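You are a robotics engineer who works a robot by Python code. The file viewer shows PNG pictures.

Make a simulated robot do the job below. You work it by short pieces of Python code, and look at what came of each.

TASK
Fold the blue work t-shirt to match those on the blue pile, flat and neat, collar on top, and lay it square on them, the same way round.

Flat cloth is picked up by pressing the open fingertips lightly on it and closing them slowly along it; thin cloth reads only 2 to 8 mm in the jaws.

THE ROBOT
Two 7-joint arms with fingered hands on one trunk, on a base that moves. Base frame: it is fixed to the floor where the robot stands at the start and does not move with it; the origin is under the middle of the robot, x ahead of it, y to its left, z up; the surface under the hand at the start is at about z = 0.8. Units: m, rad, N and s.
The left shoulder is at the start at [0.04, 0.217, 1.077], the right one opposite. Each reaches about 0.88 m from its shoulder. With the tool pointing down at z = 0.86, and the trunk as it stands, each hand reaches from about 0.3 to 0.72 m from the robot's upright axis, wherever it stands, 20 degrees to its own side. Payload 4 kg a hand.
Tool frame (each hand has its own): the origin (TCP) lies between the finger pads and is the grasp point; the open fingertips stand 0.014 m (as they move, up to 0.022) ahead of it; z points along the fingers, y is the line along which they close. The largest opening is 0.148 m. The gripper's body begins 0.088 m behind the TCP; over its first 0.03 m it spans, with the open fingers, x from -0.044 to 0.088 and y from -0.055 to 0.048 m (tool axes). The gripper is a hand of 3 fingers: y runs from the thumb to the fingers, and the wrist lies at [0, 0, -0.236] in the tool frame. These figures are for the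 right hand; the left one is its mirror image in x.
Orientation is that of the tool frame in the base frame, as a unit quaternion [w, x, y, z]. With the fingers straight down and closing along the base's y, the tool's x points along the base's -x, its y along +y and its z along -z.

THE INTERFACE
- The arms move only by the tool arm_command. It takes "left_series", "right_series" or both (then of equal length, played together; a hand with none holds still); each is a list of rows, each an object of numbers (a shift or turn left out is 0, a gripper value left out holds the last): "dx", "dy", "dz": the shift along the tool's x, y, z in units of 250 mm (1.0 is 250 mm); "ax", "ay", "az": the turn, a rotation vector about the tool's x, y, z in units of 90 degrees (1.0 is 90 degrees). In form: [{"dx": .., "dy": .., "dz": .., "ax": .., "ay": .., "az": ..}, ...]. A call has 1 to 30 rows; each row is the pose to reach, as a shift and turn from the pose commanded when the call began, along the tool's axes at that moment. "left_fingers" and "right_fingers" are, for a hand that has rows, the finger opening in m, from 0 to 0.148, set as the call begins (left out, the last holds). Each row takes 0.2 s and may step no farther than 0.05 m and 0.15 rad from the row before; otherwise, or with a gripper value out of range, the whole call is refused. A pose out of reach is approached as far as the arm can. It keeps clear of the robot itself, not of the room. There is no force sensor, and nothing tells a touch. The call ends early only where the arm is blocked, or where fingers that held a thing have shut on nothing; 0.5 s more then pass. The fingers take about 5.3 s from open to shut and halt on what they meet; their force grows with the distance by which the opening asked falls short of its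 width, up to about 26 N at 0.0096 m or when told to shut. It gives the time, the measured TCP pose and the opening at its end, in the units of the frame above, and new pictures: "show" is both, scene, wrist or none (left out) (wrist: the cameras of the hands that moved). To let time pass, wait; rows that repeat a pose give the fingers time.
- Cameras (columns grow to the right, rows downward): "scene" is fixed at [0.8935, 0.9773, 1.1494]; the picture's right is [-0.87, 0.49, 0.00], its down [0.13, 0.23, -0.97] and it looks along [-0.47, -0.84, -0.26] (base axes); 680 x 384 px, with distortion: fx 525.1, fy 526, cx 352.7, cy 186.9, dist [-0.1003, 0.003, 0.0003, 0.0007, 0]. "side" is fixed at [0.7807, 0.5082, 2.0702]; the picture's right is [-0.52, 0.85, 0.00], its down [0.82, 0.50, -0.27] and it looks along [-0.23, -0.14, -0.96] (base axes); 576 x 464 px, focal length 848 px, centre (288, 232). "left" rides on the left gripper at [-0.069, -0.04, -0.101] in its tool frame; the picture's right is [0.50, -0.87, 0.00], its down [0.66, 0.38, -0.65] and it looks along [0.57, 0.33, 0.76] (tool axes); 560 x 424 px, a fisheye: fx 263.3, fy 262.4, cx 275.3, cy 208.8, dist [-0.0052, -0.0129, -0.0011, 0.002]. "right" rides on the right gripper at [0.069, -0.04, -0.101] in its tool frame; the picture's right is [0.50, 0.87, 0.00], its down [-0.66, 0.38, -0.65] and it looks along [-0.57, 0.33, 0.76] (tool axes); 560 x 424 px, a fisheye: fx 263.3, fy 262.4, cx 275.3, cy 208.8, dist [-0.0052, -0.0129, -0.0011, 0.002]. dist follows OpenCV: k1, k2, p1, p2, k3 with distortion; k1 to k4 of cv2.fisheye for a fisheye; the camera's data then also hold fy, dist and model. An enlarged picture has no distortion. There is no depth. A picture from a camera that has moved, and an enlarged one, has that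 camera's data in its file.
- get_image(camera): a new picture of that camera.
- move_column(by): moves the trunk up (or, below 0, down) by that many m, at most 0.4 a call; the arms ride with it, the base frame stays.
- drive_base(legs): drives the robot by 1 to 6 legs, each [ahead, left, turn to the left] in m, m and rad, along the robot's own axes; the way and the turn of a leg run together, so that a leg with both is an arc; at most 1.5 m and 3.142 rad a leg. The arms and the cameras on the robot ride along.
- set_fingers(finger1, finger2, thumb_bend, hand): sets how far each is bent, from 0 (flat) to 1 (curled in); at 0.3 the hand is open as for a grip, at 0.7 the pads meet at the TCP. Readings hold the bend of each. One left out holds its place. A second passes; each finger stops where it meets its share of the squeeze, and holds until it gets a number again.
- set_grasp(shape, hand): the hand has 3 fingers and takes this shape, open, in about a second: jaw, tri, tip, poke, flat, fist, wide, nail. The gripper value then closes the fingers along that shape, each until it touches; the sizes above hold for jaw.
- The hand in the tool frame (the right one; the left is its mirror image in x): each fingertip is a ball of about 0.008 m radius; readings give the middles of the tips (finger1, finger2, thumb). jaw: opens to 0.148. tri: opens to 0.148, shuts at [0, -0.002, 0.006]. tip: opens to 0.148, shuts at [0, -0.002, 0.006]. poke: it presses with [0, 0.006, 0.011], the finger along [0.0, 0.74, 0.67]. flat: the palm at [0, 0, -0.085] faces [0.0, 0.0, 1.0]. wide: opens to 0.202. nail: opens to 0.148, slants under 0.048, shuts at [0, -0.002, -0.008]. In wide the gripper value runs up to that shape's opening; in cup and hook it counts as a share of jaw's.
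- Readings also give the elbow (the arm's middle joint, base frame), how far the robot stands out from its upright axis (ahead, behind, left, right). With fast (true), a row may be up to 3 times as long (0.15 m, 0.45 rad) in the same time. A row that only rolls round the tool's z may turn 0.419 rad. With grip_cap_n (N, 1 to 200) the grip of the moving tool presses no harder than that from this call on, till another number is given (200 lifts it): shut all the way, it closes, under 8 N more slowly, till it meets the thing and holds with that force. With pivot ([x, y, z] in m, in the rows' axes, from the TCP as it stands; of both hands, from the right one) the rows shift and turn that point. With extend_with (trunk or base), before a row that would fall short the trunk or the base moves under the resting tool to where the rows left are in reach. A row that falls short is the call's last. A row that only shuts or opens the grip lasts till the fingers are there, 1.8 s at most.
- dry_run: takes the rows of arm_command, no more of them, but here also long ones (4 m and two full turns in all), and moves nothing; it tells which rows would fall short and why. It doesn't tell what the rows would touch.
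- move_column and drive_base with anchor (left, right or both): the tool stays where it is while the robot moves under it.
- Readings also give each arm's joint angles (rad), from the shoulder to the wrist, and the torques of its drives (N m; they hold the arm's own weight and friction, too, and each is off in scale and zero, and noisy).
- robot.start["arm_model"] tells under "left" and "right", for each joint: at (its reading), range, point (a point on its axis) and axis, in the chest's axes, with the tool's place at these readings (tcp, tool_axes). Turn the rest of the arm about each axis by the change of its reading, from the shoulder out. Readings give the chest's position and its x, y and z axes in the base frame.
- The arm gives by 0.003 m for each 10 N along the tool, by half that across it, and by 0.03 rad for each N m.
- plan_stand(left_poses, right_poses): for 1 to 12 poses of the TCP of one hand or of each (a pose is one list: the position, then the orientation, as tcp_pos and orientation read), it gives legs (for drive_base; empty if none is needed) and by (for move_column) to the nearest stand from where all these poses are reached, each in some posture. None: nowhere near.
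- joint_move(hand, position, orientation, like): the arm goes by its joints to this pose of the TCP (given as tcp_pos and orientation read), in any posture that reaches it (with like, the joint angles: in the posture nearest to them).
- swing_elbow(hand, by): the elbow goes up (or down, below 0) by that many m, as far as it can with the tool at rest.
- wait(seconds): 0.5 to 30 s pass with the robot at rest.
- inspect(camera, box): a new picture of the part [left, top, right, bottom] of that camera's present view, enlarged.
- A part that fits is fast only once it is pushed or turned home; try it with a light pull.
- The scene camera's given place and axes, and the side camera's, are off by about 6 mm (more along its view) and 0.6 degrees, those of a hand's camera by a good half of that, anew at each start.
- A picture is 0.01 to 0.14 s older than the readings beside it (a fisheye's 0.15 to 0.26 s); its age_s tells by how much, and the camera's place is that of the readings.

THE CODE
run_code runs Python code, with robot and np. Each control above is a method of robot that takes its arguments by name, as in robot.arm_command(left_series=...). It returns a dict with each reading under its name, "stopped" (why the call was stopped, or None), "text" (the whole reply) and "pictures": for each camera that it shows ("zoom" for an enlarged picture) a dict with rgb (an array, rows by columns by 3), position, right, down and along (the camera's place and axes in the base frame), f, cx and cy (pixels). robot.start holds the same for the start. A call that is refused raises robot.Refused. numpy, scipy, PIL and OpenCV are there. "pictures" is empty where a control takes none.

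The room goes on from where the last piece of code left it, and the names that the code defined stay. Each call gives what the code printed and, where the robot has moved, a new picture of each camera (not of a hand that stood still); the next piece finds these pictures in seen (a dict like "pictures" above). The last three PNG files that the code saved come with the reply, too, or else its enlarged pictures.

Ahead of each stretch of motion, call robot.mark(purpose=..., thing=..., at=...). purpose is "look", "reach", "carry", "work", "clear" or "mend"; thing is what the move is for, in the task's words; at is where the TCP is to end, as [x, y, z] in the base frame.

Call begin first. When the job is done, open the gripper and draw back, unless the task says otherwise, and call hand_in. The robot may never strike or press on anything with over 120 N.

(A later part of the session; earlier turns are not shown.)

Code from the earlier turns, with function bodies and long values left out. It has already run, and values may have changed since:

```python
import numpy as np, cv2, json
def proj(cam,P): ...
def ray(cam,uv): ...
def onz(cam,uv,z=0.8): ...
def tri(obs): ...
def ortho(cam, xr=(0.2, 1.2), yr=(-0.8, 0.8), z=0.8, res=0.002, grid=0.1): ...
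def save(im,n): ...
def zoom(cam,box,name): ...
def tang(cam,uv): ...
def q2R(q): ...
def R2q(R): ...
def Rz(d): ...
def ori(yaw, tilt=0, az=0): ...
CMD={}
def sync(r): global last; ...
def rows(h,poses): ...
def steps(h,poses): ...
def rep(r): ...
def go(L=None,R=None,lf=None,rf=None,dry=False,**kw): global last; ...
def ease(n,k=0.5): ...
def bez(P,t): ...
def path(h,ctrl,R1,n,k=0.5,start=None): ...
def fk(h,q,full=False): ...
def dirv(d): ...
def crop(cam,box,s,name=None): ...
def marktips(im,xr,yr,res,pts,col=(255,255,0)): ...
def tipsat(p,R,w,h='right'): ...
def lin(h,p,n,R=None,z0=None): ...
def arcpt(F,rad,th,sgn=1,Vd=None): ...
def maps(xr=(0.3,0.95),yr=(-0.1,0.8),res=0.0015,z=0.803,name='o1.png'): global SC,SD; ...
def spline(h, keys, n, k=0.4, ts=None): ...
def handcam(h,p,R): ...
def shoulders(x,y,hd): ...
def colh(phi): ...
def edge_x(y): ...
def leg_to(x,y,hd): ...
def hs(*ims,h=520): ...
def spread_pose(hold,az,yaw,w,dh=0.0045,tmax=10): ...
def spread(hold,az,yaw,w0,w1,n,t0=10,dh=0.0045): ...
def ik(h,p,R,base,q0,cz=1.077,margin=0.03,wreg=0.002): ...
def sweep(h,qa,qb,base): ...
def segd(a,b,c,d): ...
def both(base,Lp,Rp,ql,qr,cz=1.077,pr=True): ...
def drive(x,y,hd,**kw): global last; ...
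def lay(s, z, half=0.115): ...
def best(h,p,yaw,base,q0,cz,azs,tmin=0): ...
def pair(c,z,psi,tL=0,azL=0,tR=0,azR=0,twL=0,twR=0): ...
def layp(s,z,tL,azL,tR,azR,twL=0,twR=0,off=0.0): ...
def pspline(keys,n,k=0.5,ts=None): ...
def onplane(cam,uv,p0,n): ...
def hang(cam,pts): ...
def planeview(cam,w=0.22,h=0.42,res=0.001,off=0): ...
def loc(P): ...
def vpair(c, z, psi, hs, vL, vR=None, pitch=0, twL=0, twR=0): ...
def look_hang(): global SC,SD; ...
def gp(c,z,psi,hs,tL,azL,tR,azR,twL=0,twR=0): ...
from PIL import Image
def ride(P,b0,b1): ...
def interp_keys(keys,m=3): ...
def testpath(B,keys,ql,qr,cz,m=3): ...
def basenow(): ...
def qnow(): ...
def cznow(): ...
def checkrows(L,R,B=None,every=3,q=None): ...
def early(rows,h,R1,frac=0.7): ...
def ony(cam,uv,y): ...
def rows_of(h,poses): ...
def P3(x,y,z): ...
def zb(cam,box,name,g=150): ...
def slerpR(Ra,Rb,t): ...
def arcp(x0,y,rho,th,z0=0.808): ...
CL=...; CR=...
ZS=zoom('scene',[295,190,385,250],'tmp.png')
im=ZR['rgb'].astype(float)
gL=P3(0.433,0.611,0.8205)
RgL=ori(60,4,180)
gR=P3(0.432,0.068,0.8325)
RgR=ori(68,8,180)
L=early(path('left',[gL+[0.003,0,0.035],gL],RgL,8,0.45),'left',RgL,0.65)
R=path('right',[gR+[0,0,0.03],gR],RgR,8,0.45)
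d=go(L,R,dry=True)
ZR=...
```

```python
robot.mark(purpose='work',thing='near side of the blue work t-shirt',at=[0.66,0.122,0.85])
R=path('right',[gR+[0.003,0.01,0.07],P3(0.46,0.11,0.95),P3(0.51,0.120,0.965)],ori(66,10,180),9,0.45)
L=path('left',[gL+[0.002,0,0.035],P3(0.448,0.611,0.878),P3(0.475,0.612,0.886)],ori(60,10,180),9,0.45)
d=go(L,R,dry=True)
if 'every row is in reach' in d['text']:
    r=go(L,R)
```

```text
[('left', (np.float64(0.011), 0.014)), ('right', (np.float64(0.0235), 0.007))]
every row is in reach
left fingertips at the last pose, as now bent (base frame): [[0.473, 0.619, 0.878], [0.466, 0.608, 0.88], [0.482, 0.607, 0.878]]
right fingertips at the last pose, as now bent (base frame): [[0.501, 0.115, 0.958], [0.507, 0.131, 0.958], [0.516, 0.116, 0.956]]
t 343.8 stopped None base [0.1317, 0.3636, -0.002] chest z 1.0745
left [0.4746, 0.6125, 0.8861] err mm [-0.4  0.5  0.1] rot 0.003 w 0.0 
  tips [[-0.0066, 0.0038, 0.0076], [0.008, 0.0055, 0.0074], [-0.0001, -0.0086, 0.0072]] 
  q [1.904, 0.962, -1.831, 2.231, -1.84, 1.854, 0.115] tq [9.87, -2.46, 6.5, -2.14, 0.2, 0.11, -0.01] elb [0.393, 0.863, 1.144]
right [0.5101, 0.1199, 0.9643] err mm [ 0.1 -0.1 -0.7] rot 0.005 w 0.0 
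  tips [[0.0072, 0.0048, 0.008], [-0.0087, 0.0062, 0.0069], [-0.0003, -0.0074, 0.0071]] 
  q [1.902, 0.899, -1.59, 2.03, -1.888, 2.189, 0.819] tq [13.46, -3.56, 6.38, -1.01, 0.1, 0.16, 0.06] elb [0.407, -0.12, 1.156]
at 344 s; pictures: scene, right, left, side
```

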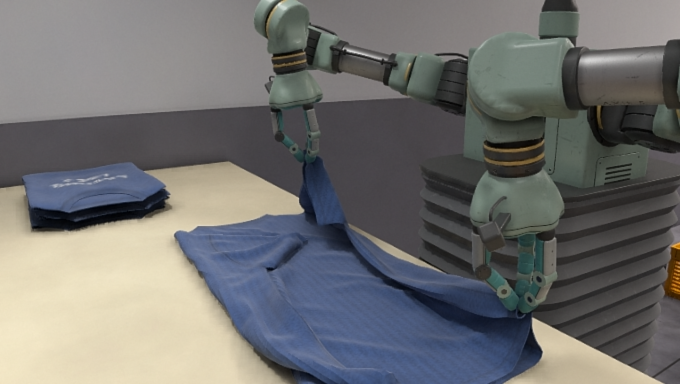

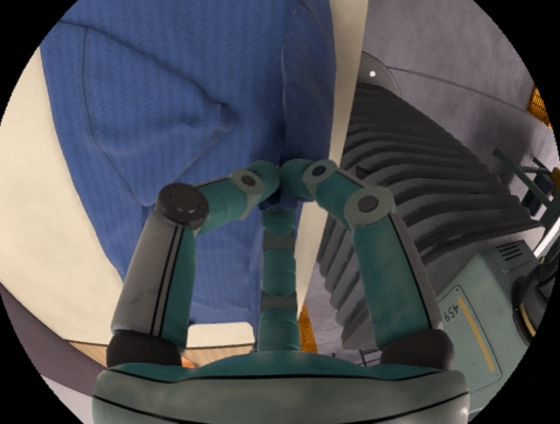

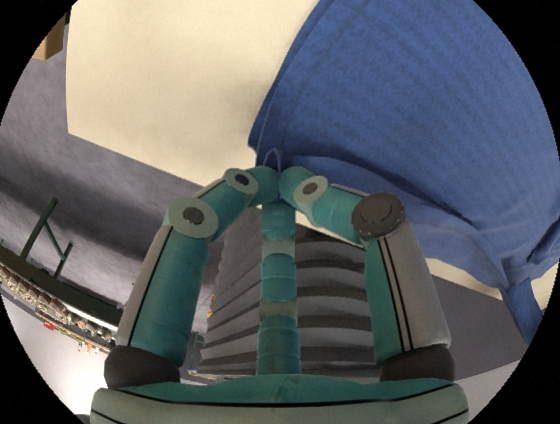

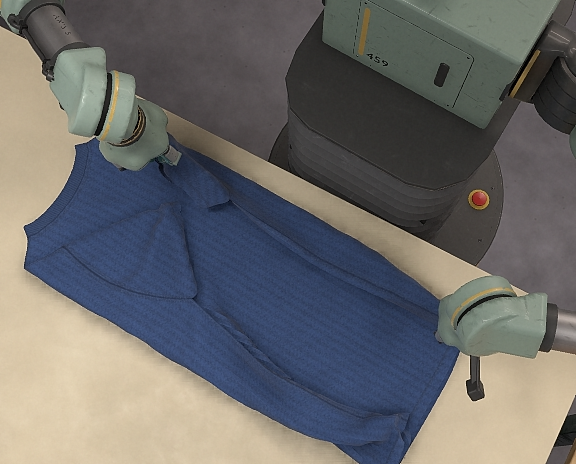

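```python
R=path('right',[P3(0.58,0.120,0.955),P3(0.635,0.120,0.90),P3(0.645,0.120,0.856)],ori(64,25,180),10,0.45)
L=path('left',[P3(0.51,0.613,0.882),P3(0.538,0.614,0.86),P3(0.542,0.615,0.836)],ori(60,22,190),10,0.45)
d=go(L,R,dry=True)
if 'every row is in reach' in d['text']:
    r=go(L,R)
    SD=robot.get_image(camera='side')['pictures']['side']; CL=robot.get_image(camera='left')['pictures']['left']
    save(np.hstack([ortho(SD,(0.35,0.85),(-0.08,0.7),0.808,0.001,0.05),ortho(CL,(0.35,0.85),(0.3,0.7),0.808,0.001,0.05)]),'o1.png')
```

```text
[('left', (np.float64(0.0111), 0.026)), ('right', (np.float64(0.0233), 0.032))]
every row is in reach
left fingertips at the last pose, as now bent (base frame): [[0.539, 0.622, 0.828], [0.532, 0.61, 0.832], [0.546, 0.61, 0.827]]
right fingertips at the last pose, as now bent (base frame): [[0.635, 0.115, 0.852], [0.641, 0.13, 0.85], [0.649, 0.116, 0.846]]
t 346.7 stopped None base [0.1317, 0.3636, -0.002] chest z 1.0745
left [0.5415, 0.6157, 0.8359] err mm [-0.5  0.7 -0.1] rot 0.007 w 0.0 
  tips [[-0.0066, 0.0038, 0.0076], [0.008, 0.0055, 0.0074], [-0.0001, -0.0086, 0.0072]] 
  q [1.756, 0.827, -1.901, 1.785, -1.745, 1.859, -0.232] tq [11.69, -0.53, 7.53, -1.43, 0.42, 0.1, -0.05] elb [0.435, 0.83, 1.115]
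right [0.6457, 0.1195, 0.8558] err mm [ 0.7 -0.5 -0.2] rot 0.006 w 0.0 
  tips [[0.0072, 0.0048, 0.008], [-0.0087, 0.0062, 0.0069], [-0.0003, -0.0074, 0.0071]] 
  q [1.709, 0.534, -1.864, 1.178, -1.909, 2.203, 0.286] tq [18.95, -1.71, 5.46, -0.54, 0.21, 0.3, 0.04] elb [0.497, -0.014, 1.112]
at 347 s; pictures: scene, right, left, side, o1.png
```

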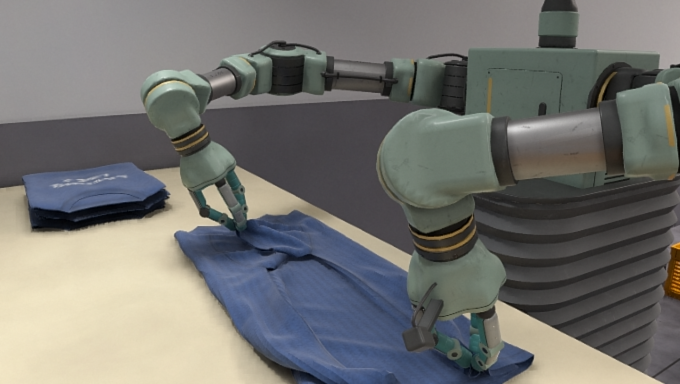

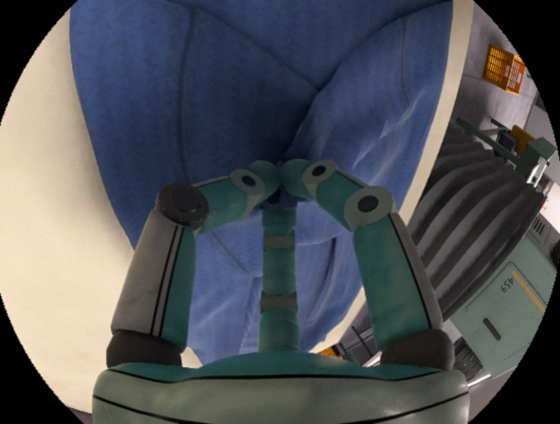

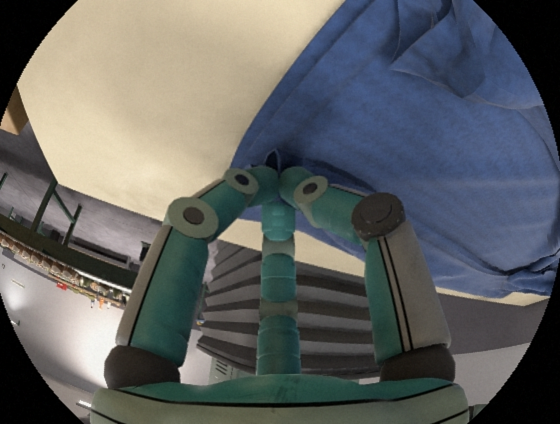

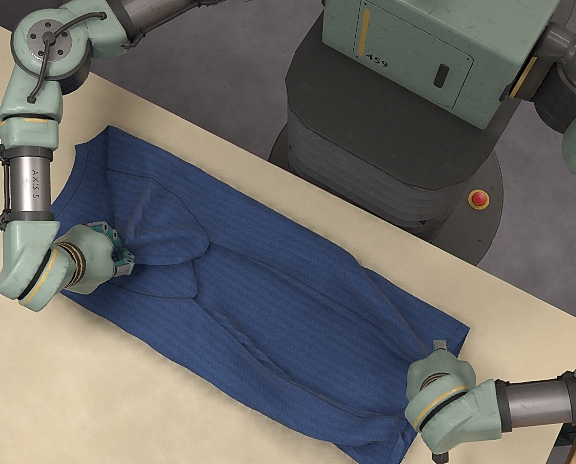

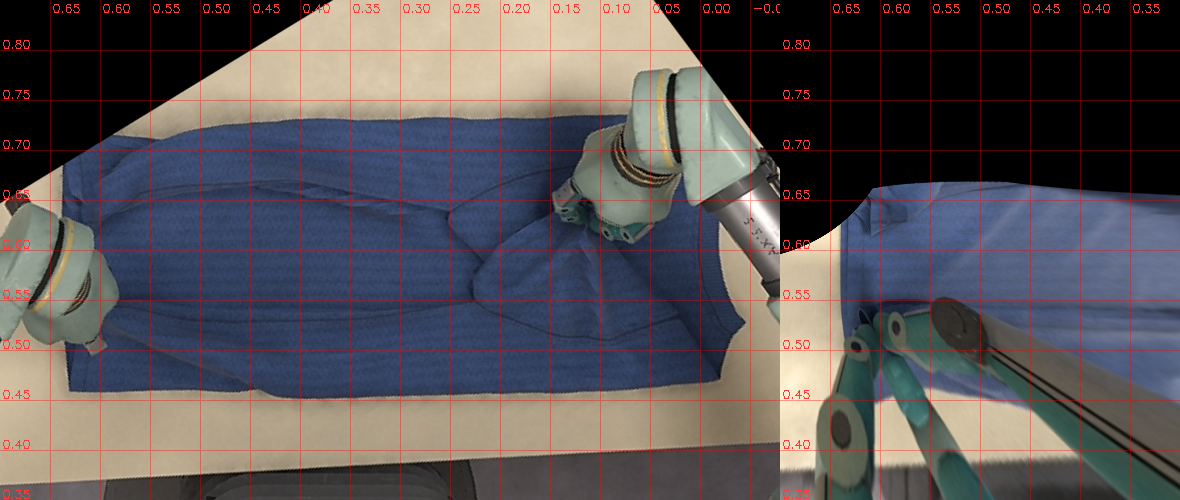

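```python
pL,RL=CMD['left']; pR,RR=CMD['right']
R=path('right',[P3(0.654,0.111,0.847)],RR,5,0.45)
L=path('left',[P3(0.543,0.619,0.831)],RL,5,0.45)
r=go(L,R)
SD=robot.get_image(camera='side')['pictures']['side']
save(ortho(SD,(0.35,0.85),(-0.08,0.7),0.808,0.0008,0.05),'o1.png')
```

```text
t 349.0 stopped None base [0.1317, 0.3636, -0.002] chest z 1.0745
left [0.5429, 0.6194, 0.8309] err mm [-0.1  0.4 -0.1] rot 0.006 w 0.0 
  tips [[-0.0066, 0.0038, 0.0076], [0.008, 0.0055, 0.0074], [-0.0001, -0.0086, 0.0072]] 
  q [1.747, 0.826, -1.909, 1.768, -1.749, 1.861, -0.248] tq [12.07, -0.68, 7.39, -0.85, 0.33, 0.19, -0.01] elb [0.436, 0.83, 1.113]
right [0.6542, 0.11, 0.8466] err mm [ 0.2 -1.  -0.4] rot 0.006 w 0.0 
  tips [[0.0072, 0.0048, 0.008], [-0.0087, 0.0062, 0.0069], [-0.0003, -0.0074, 0.0071]] 
  q [1.695, 0.522, -1.883, 1.115, -1.913, 2.194, 0.236] tq [19.64, -0.72, 5.46, -0.13, 0.19, 0.31, 0.06] elb [0.499, -0.01, 1.107]
at 349 s; pictures: scene, right, left, side, o1.png
```

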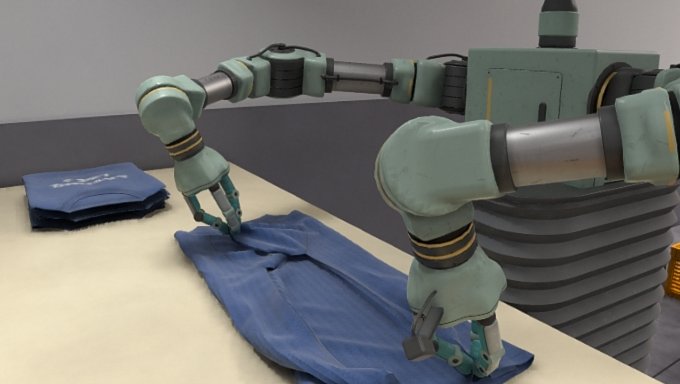

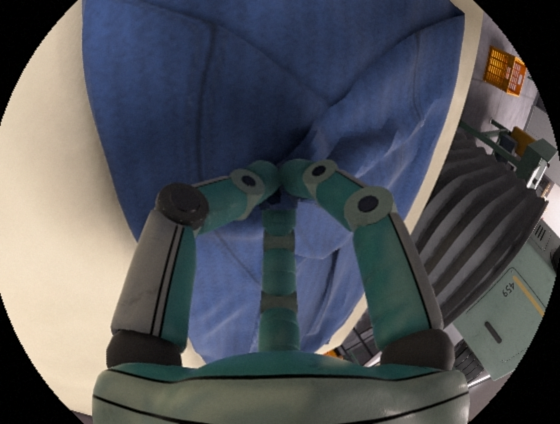

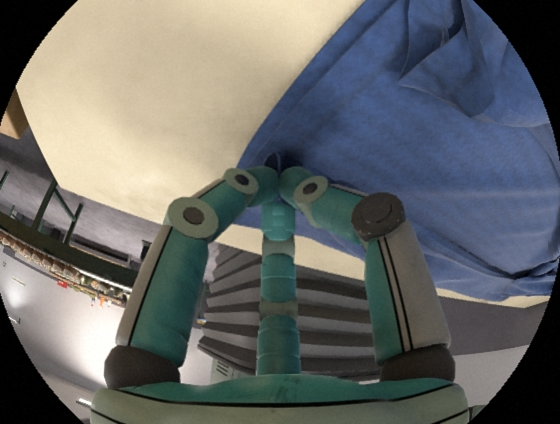

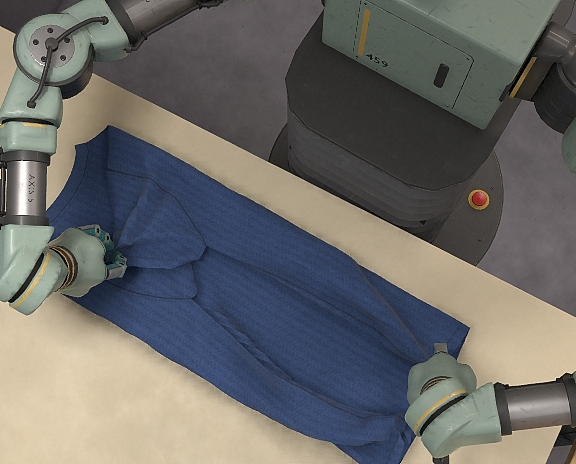

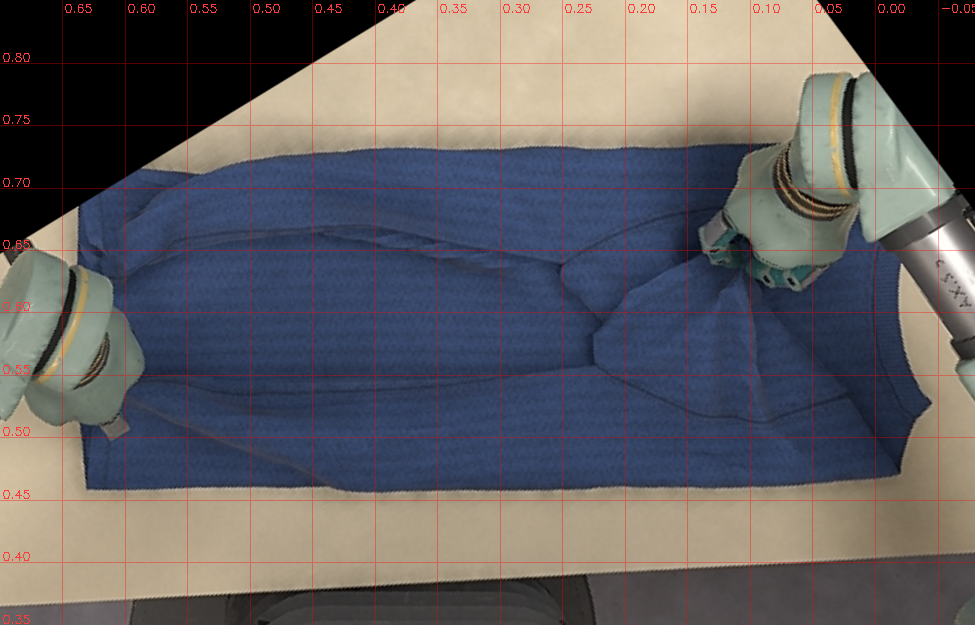

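```python
pL,RL=CMD['left']; pR,RR=CMD['right']
r=go([(pL,RL)]*3,path('right',[P3(0.667,0.111,0.843)],RR,3,0.4))
pL,RL=CMD['left']; pR,RR=CMD['right']
robot.mark(purpose='reach',thing='far flap of the blue work t-shirt',at=[0.68,0.52,0.90])
sL=(pL+[0.002,0,0.007],RL); sR=(pR+[0.003,0,0.007],RR)
L=[(pL+[0,0,0.002],RL),(pL+[0.001,0,0.004],RL),sL]+path('left',[pL+[0.02,0.01,0.07],P3(0.62,0.64,0.93),P3(0.66,0.62,0.94)],ori(60),10,0.4,start=sL)
R=[(pR+[0,0,0.002],RR),(pR+[0.001,0,0.004],RR),sR]+path('right',[pR+[0.02,0,0.07],P3(0.69,0.02,0.95),P3(0.69,-0.04,0.96)],ori(90),10,0.4,start=sR)
d=go(L,R,dry=True)
if 'every row is in reach' in d['text']:
    r=go(L,R,0.044,0.044)
    SD=robot.get_image(camera='side')['pictures']['side']; CL=robot.get_image(camera='left')['pictures']['left']; CR=robot.get_image(camera='right')['pictures']['right']
    save(ortho(SD,(0.35,0.85),(-0.08,0.7),0.808,0.0008,0.05),'o1.png')
    z=zb('scene',[165,190,545,384],'z1.png')
```

```text
t 352.5 stopped None base [0.1317, 0.3636, -0.002] chest z 1.0745
left [0.5429, 0.6194, 0.8309] err mm [-0.1  0.4 -0.1] rot 0.006 w 0.0 
  tips [[-0.0066, 0.0038, 0.0076], [0.008, 0.0055, 0.0074], [-0.0001, -0.0086, 0.0072]] 
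  q [1.747, 0.826, -1.909, 1.768, -1.749, 1.861, -0.248] tq [12.08, -0.59, 7.65, -1.08, 0.33, 0.21, -0.02] elb [0.436, 0.83, 1.113]
right [0.667, 0.1102, 0.8427] err mm [ 0.  -0.8 -0.3] rot 0.006 w 0.0 
  tips [[0.0072, 0.0048, 0.008], [-0.0087, 0.0062, 0.0069], [-0.0003, -0.0074, 0.0071]] 
  q [1.686, 0.478, -1.904, 1.019, -1.911, 2.204, 0.173] tq [20.29, -1.3, 4.78, -0.96, 0.13, 0.4, 0.03] elb [0.506, 0.004, 1.104]
[('left', (np.float64(0.0197), 0.046)), ('right', (np.float64(0.0257), 0.075))]
every row is in reach
left fingertips at the last pose, as now bent (base frame): [[0.66, 0.627, 0.932], [0.652, 0.615, 0.932], [0.667, 0.616, 0.933]]
right fingertips at the last pose, as now bent (base frame): [[0.685, -0.048, 0.952], [0.684, -0.032, 0.953], [0.698, -0.041, 0.953]]
t 356.4 stopped None base [0.1317, 0.3636, -0.002] chest z 1.0745
left [0.6598, 0.6194, 0.94] err mm [-0.2 -0.6  0. ] rot 0.003 w 0.0464 
  tips [[-0.0265, 0.0151, 0.0046], [0.0262, 0.0151, 0.0062], [-0.0005, -0.03, 0.0046]] 
  q [1.96, 0.73, -1.861, 1.593, -1.885, 1.868, -0.304] tq [12.8, -1.6, 7.5, -2.36, 0.06, -0.05, 0.02] elb [0.443, 0.802, 1.178]
right [0.6897, -0.0415, 0.9597] err mm [-0.3 -1.5 -0.3] rot 0.006 w 0.0452 
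  tips [[0.0275, 0.0146, 0.005], [-0.0255, 0.0149, 0.0067], [-0.0001, -0.0301, 0.0057]] 
  q [1.983, 0.846, -1.908, 1.232, -1.979, 2.009, -0.314] tq [16.08, -5.21, 6.07, -0.66, 0.06, 0.06, 0.07] elb [0.414, -0.108, 1.172]
z1.png {'position': array([0.894, 0.977, 1.149]), 'right': array([-0.872,  0.489,  0.   ]), 'down': array([ 0.127,  0.227, -0.966]), 'along': array([-0.472, -0.842, -0.261]), 'f': np.float64(913.0), 'cx': np.float64(336.0), 'cy': np.float64(13.5), 'age_s': np.float64(0.136), 'rgb': (385, 680, 3)}
at 356 s; pictures: scene, right, left, side, o1.png, z1.png
```

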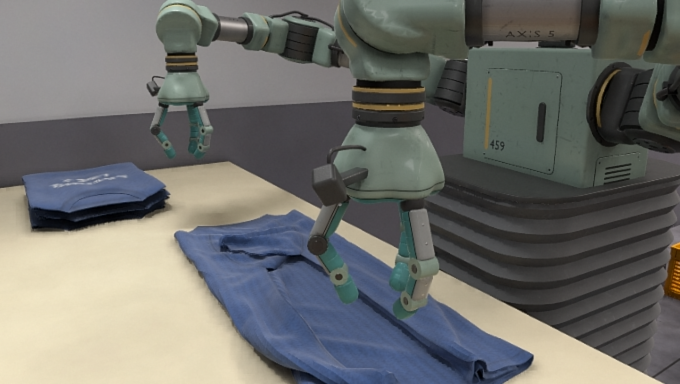

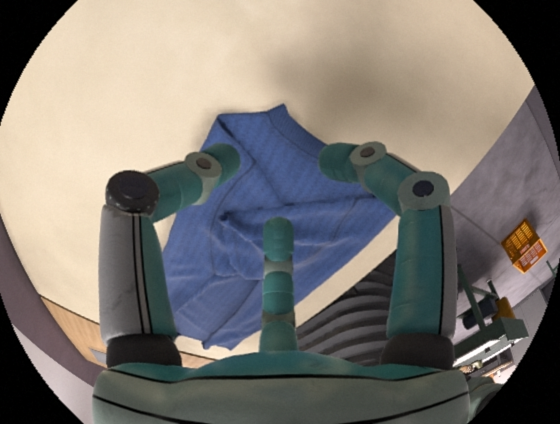

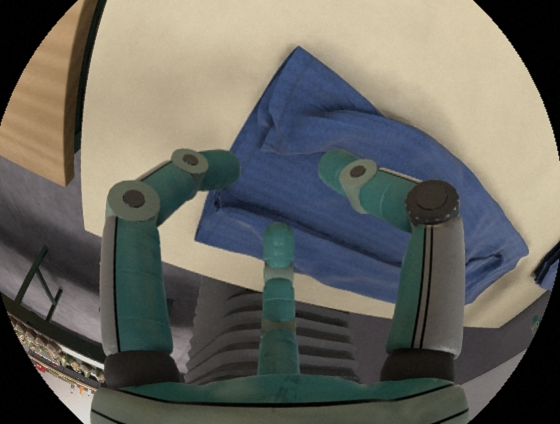

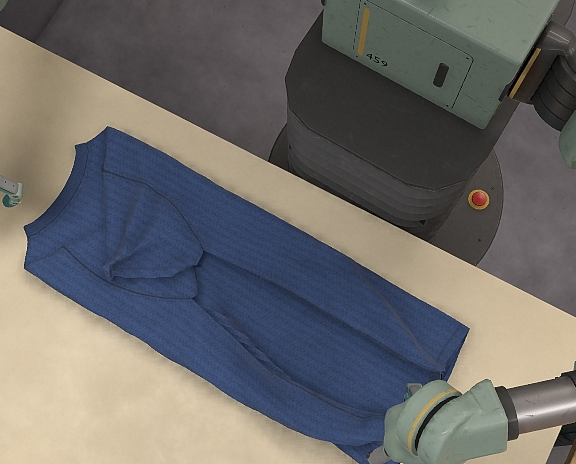

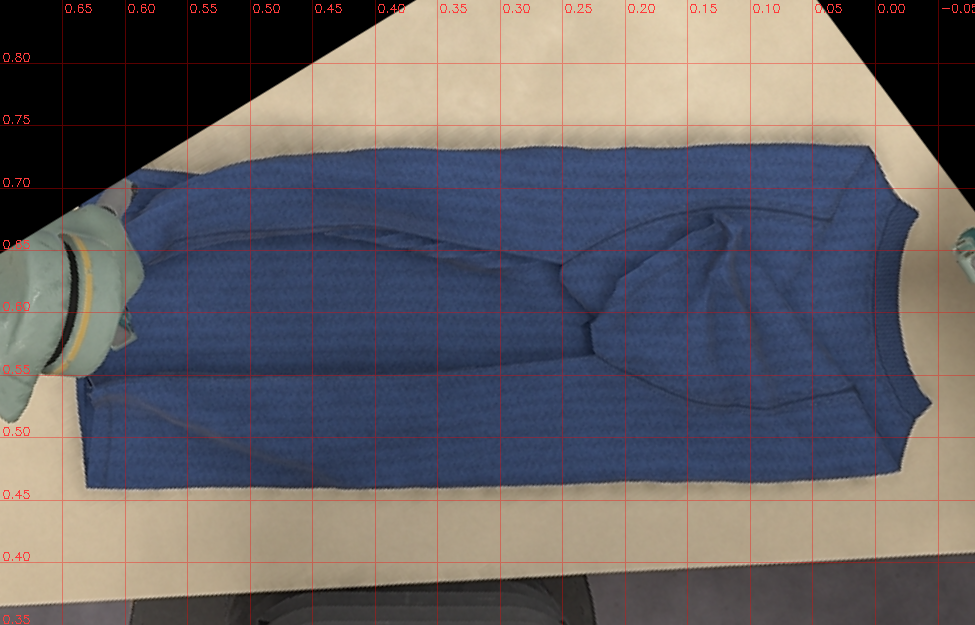

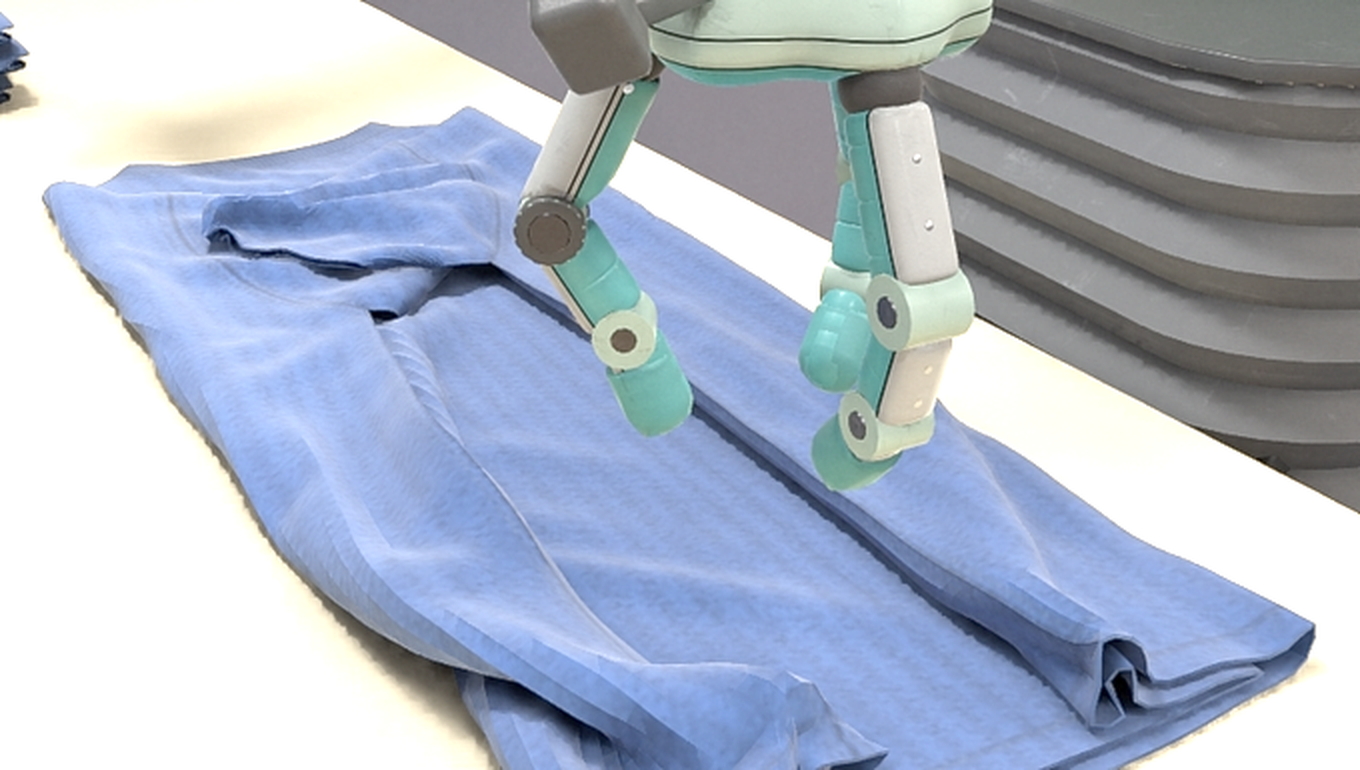

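```python
robot.mark(purpose='work',thing='far flap of the blue work t-shirt',at=[0.626,0.485,0.823])
Rs_=ori(30,5,180); s0=P3(0.664,0.485,0.8228)
L=early(path('left',[P3(0.668,0.52,0.93),P3(0.668,0.485,0.88),s0],Rs_,10,0.45),'left',Rs_,0.7)
L+=[(s0+[-0.036*t,-0.003*t,0],Rs_) for t in ease(5,0.4)]
d=go(L,None,dry=True)
if 'every row is in reach' in d['text']:
    r=go(L,None,0.08)
    SD=robot.get_image(camera='side')['pictures']['side']
    z=zb('scene',[200,250,480,384],'z1.png')
```

```text
[('left', (np.float64(0.0248), 0.089))]
every row is in reach
left fingertips at the last pose, as now bent (base frame): [[0.643, 0.508, 0.816], [0.598, 0.482, 0.819], [0.642, 0.456, 0.816]]
t 359.9 stopped None base [0.1317, 0.3636, -0.002] chest z 1.0745
left [0.6286, 0.481, 0.8233] err mm [ 0.6 -1.   0.5] rot 0.004 w 0.08 
  tips [[-0.0417, 0.0248, 0.0065], [0.0421, 0.0246, 0.0066], [-0.0003, -0.0482, 0.0062]] 
  q [1.712, 0.468, -1.834, 1.651, -1.89, 1.674, -0.415] tq [12.58, 0.54, 7.08, -0.11, 0.42, 0.11, 0.12] elb [0.507, 0.719, 1.115]
right [0.6899, -0.0414, 0.9593] err mm [-0.1 -1.4 -0.7] rot 0.006 w 0.0452 
  tips [[0.0275, 0.0146, 0.005], [-0.0255, 0.0149, 0.0067], [-0.0001, -0.0301, 0.0057]] 
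  q [1.983, 0.846, -1.906, 1.232, -1.979, 2.009, -0.312] tq [16.11, -5.36, 6.06, -0.78, 0.0, 0.04, 0.03] elb [0.415, -0.107, 1.172]
z1.png {'position': array([0.894, 0.977, 1.149]), 'right': array([-0.872,  0.489,  0.   ]), 'down': array([ 0.127,  0.227, -0.966]), 'along': array([-0.472, -0.842, -0.261]), 'f': np.float64(1247.1), 'cx': np.float64(371.5), 'cy': np.float64(-121.9), 'age_s': np.float64(0.121), 'rgb': (385, 680, 3)}
at 360 s; pictures: scene, left, side, z1.png
```

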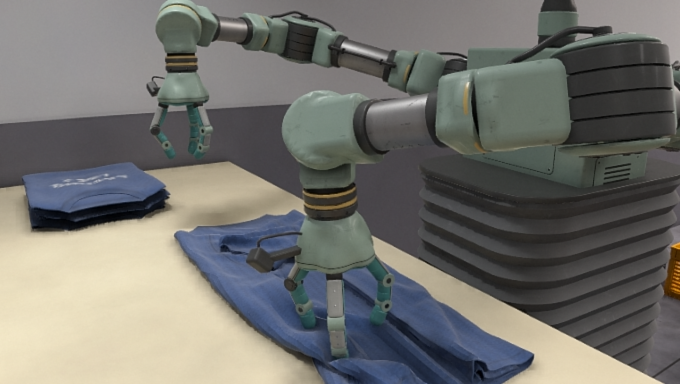

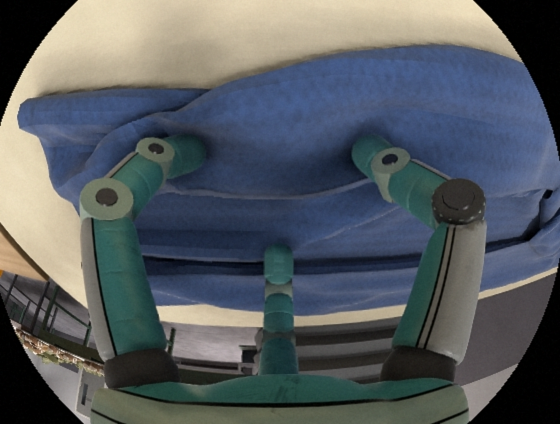

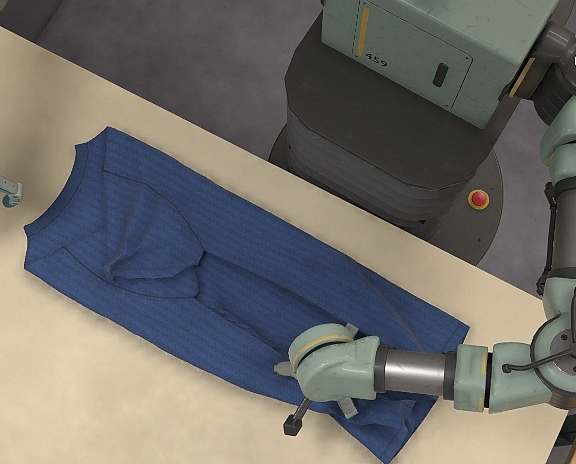

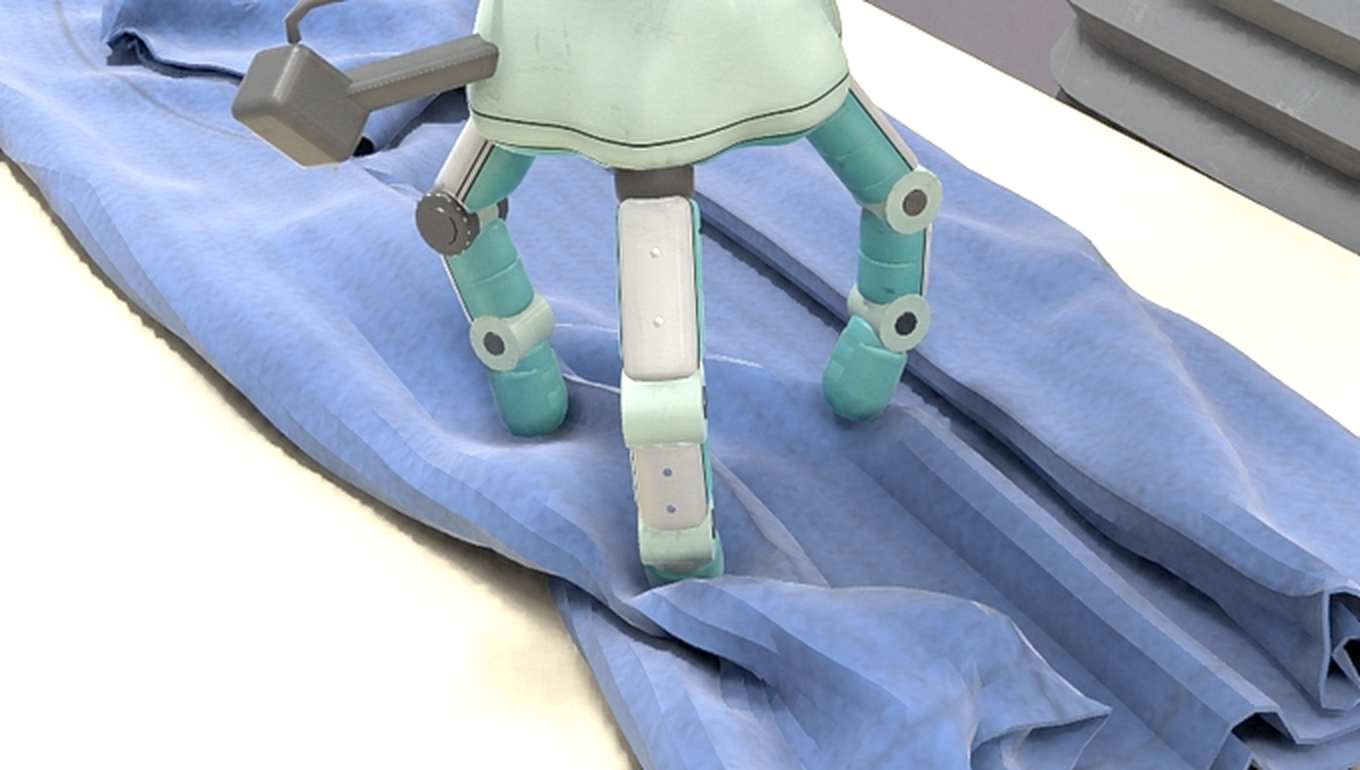

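```python
robot.mark(purpose='mend',thing='far flap of the blue work t-shirt',at=[0.664,0.485,0.8215])
pL,RL=CMD['left']
L=[(pL+[0,0,-0.0012],RL)]+[(pL+[0.036*t,0.003*t,-0.0012],RL) for t in ease(5,0.4)]
r=go(L,None)
z=zb('scene',[200,250,480,384],'z1.png')
SD=robot.get_image(camera='side')['pictures']['side']; CL=robot.get_image(camera='left')['pictures']['left']
save(np.hstack([ortho(SD,(0.4,0.8),(0.2,0.7),0.808,0.0008,0.05),ortho(CL,(0.4,0.8),(0.3,0.7),0.808,0.0008,0.05)]),'o1.png')
```

```text
t 362.0 stopped None base [0.1317, 0.3636, -0.002] chest z 1.0745
left [0.6628, 0.4839, 0.8224] err mm [-1.2 -1.1  0.8] rot 0.004 w 0.08 
  tips [[-0.0417, 0.0248, 0.0065], [0.0421, 0.0246, 0.0066], [-0.0003, -0.0482, 0.0062]] 
  q [1.707, 0.421, -1.85, 1.482, -1.862, 1.686, -0.545] tq [13.56, -0.3, 6.31, -1.55, 0.02, -0.08, -0.05] elb [0.513, 0.703, 1.114]
right [0.6899, -0.0414, 0.9593] err mm [-0.1 -1.4 -0.7] rot 0.006 w 0.0452 
  tips [[0.0275, 0.0146, 0.005], [-0.0255, 0.0149, 0.0067], [-0.0001, -0.0301, 0.0057]] 
  q [1.983, 0.846, -1.906, 1.232, -1.979, 2.009, -0.312] tq [16.69, -4.49, 6.12, -0.33, 0.03, 0.05, 0.04] elb [0.415, -0.107, 1.172]
z1.png {'position': array([0.894, 0.977, 1.149]), 'right': array([-0.872,  0.489,  0.   ]), 'down': array([ 0.127,  0.227, -0.966]), 'along': array([-0.472, -0.842, -0.261]), 'f': np.float64(1247.1), 'cx': np.float64(371.5), 'cy': np.float64(-121.9), 'age_s': np.float64(0.109), 'rgb': (385, 680, 3)}
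at 362 s; pictures: scene, left, side, z1.png, o1.png
```

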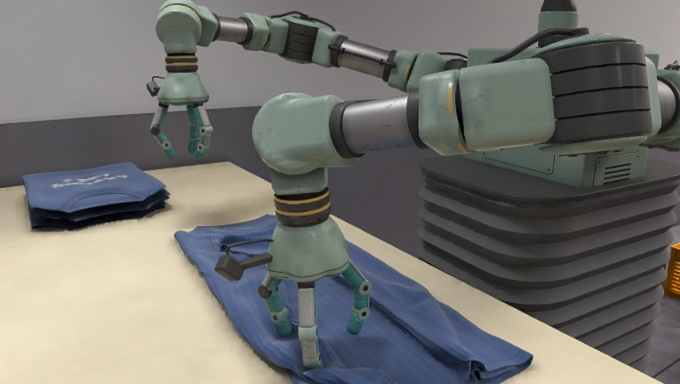

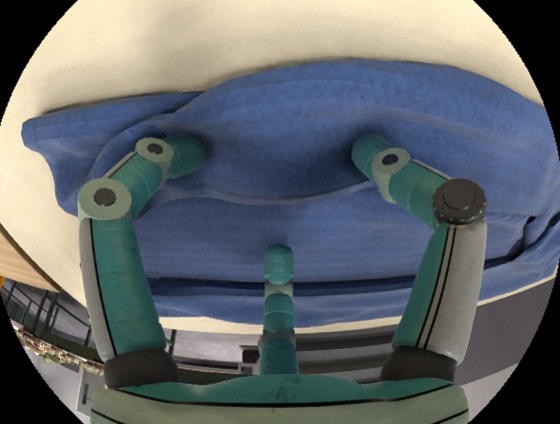

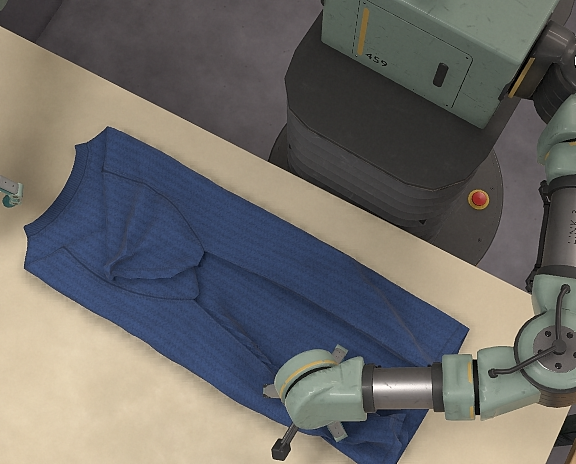

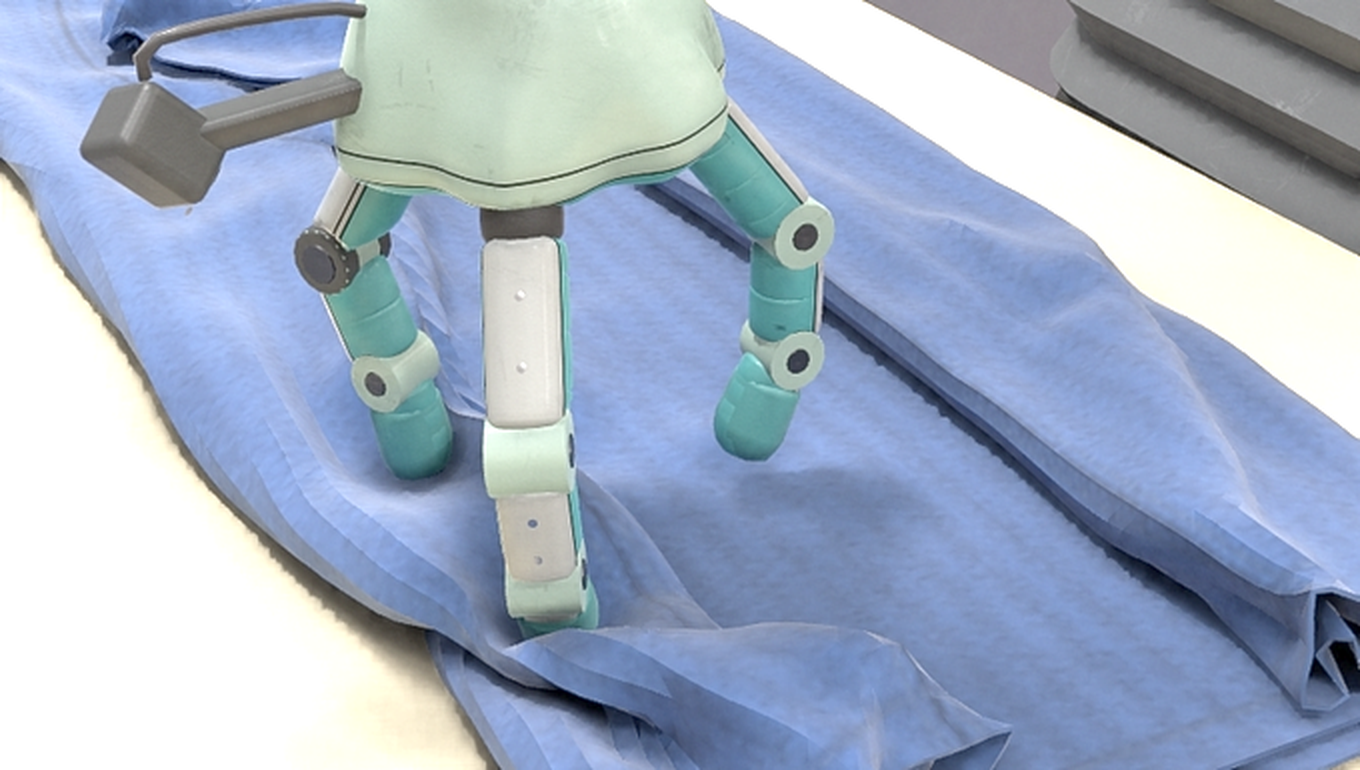

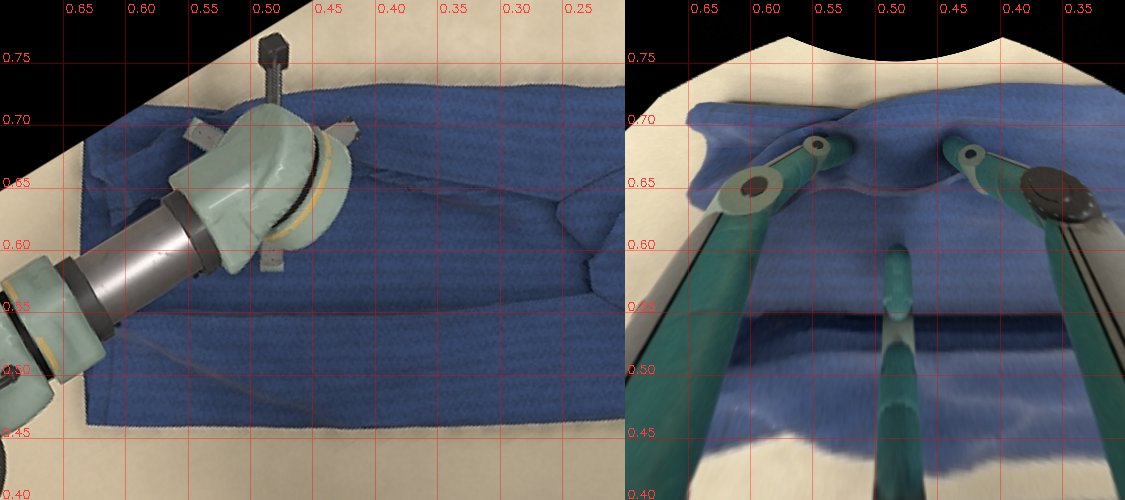

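```python
pL,RL=CMD['left']
r=go(path('left',[pL+[0,0,0.04],P3(0.664,0.50,0.885)],ori(30),7,0.45),None,0.044)
z=zb('scene',[200,250,480,384],'z1.png')
SD=robot.get_image(camera='side')['pictures']['side']; CL=robot.get_image(camera='left')['pictures']['left']
save(np.hstack([ortho(SD,(0.4,0.8),(0.2,0.7),0.808,0.0008,0.05),ortho(CL,(0.4,0.8),(0.3,0.7),0.808,0.0008,0.05)]),'o1.png')
```

```text
t 363.7 stopped stopped in row 5 (left hand): the held thing left the tool; the commanded pose is now the measured one base [0.1317, 0.3636, -0.002] chest z 1.0745
left [0.6638, 0.4911, 0.868] err mm [ -0.2  -8.9 -17. ] rot 0.029 w 0.0413 
  tips [[-0.0247, 0.0151, 0.0061], [0.0251, 0.0138, 0.0054], [0.0, -0.029, 0.0056]] 
  q [1.796, 0.459, -1.834, 1.553, -1.868, 1.716, -0.525] tq [14.6, -0.03, 6.9, -1.69, 0.09, 0.03, -0.06] elb [0.503, 0.716, 1.144]
right [0.6898, -0.0413, 0.9595] err mm [-0.2 -1.3 -0.5] rot 0.006 w 0.0452 
  tips [[0.0275, 0.0146, 0.005], [-0.0255, 0.0149, 0.0067], [-0.0001, -0.0301, 0.0057]] 
  q [1.983, 0.846, -1.906, 1.232, -1.979, 2.009, -0.312] tq [15.84, -5.15, 6.1, -0.94, 0.02, 0.05, 0.07] elb [0.415, -0.108, 1.172]
t: 363.7
left_tcp_pos: [0.6638, 0.4911, 0.868]
left_orientation: [-0.014, -0.258, 0.966, 0.004]
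left_width: 0.0413
left_shape: jaw
left_bend: [0.59, 0.59, 0.59]
left_fingertips: [[-0.0247, 0.0151, 0.0061], [0.0251, 0.0138, 0.0054], [0.0, -0.029, 0.0056]]
left_joint angles: [1.796, 0.459, -1.834, 1.553, -1.868, 1.716, -0.525]
left_joint torques: [14.6, -0.03, 6.9, -1.69, 0.09, 0.03, -0.06]
left_elbow: [0.503, 0.716, 1.144]
right_tcp_pos: [0.6898, -0.0413, 0.9595]
right_orientation: [-0.001, -0.705, 0.709, 0.001]
right_width: 0.0452
right_shape: jaw
right_bend: [0.58, 0.58, 0.58]
right_fingertips: [[0.0275, 0.0146, 0.005], [-0.0255, 0.0149, 0.0067], [-0.0001, -0.0301, 0.0057]]
right_joint angles: [1.983, 0.846, -1.906, 1.232, -1.979, 2.009, -0.312]
right_joint torques: [15.84, -5.15, 6.1, -0.94, 0.02, 0.05, 0.07]
right_elbow: [0.415, -0.108, 1.172]
left joints allow a turn about the tool's z of: [2.443, -4.014]
trunk travel left (down, up): [-0.245, 0.261]
robot x, y, heading: [0.1317, 0.3636, -0.002]
stands out: [0.65, 0.28, 0.42, 0.54]
chest position: [0.1348, 0.363, 1.0745]
chest axes: [[1.0, -0.0005, -0.0048], [0.0005, 1.0, 0.0009], [0.0048, -0.0009, 1.0]]
stopped in row 5 (left hand): the held thing left the tool; the commanded pose is now the measured one
z1.png {'position': array([0.894, 0.977, 1.149]), 'right': array([-0.872,  0.489,  0.   ]), 'down': array([ 0.127,  0.227, -0.966]), 'along': array([-0.472, -0.842, -0.261]), 'f': np.float64(1247.1), 'cx': np.float64(371.5), 'cy': np.float64(-121.9), 'age_s': np.float64(0.125), 'rgb': (385, 680, 3)}
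at 364 s; pictures: scene, left, side, z1.png, o1.png
```

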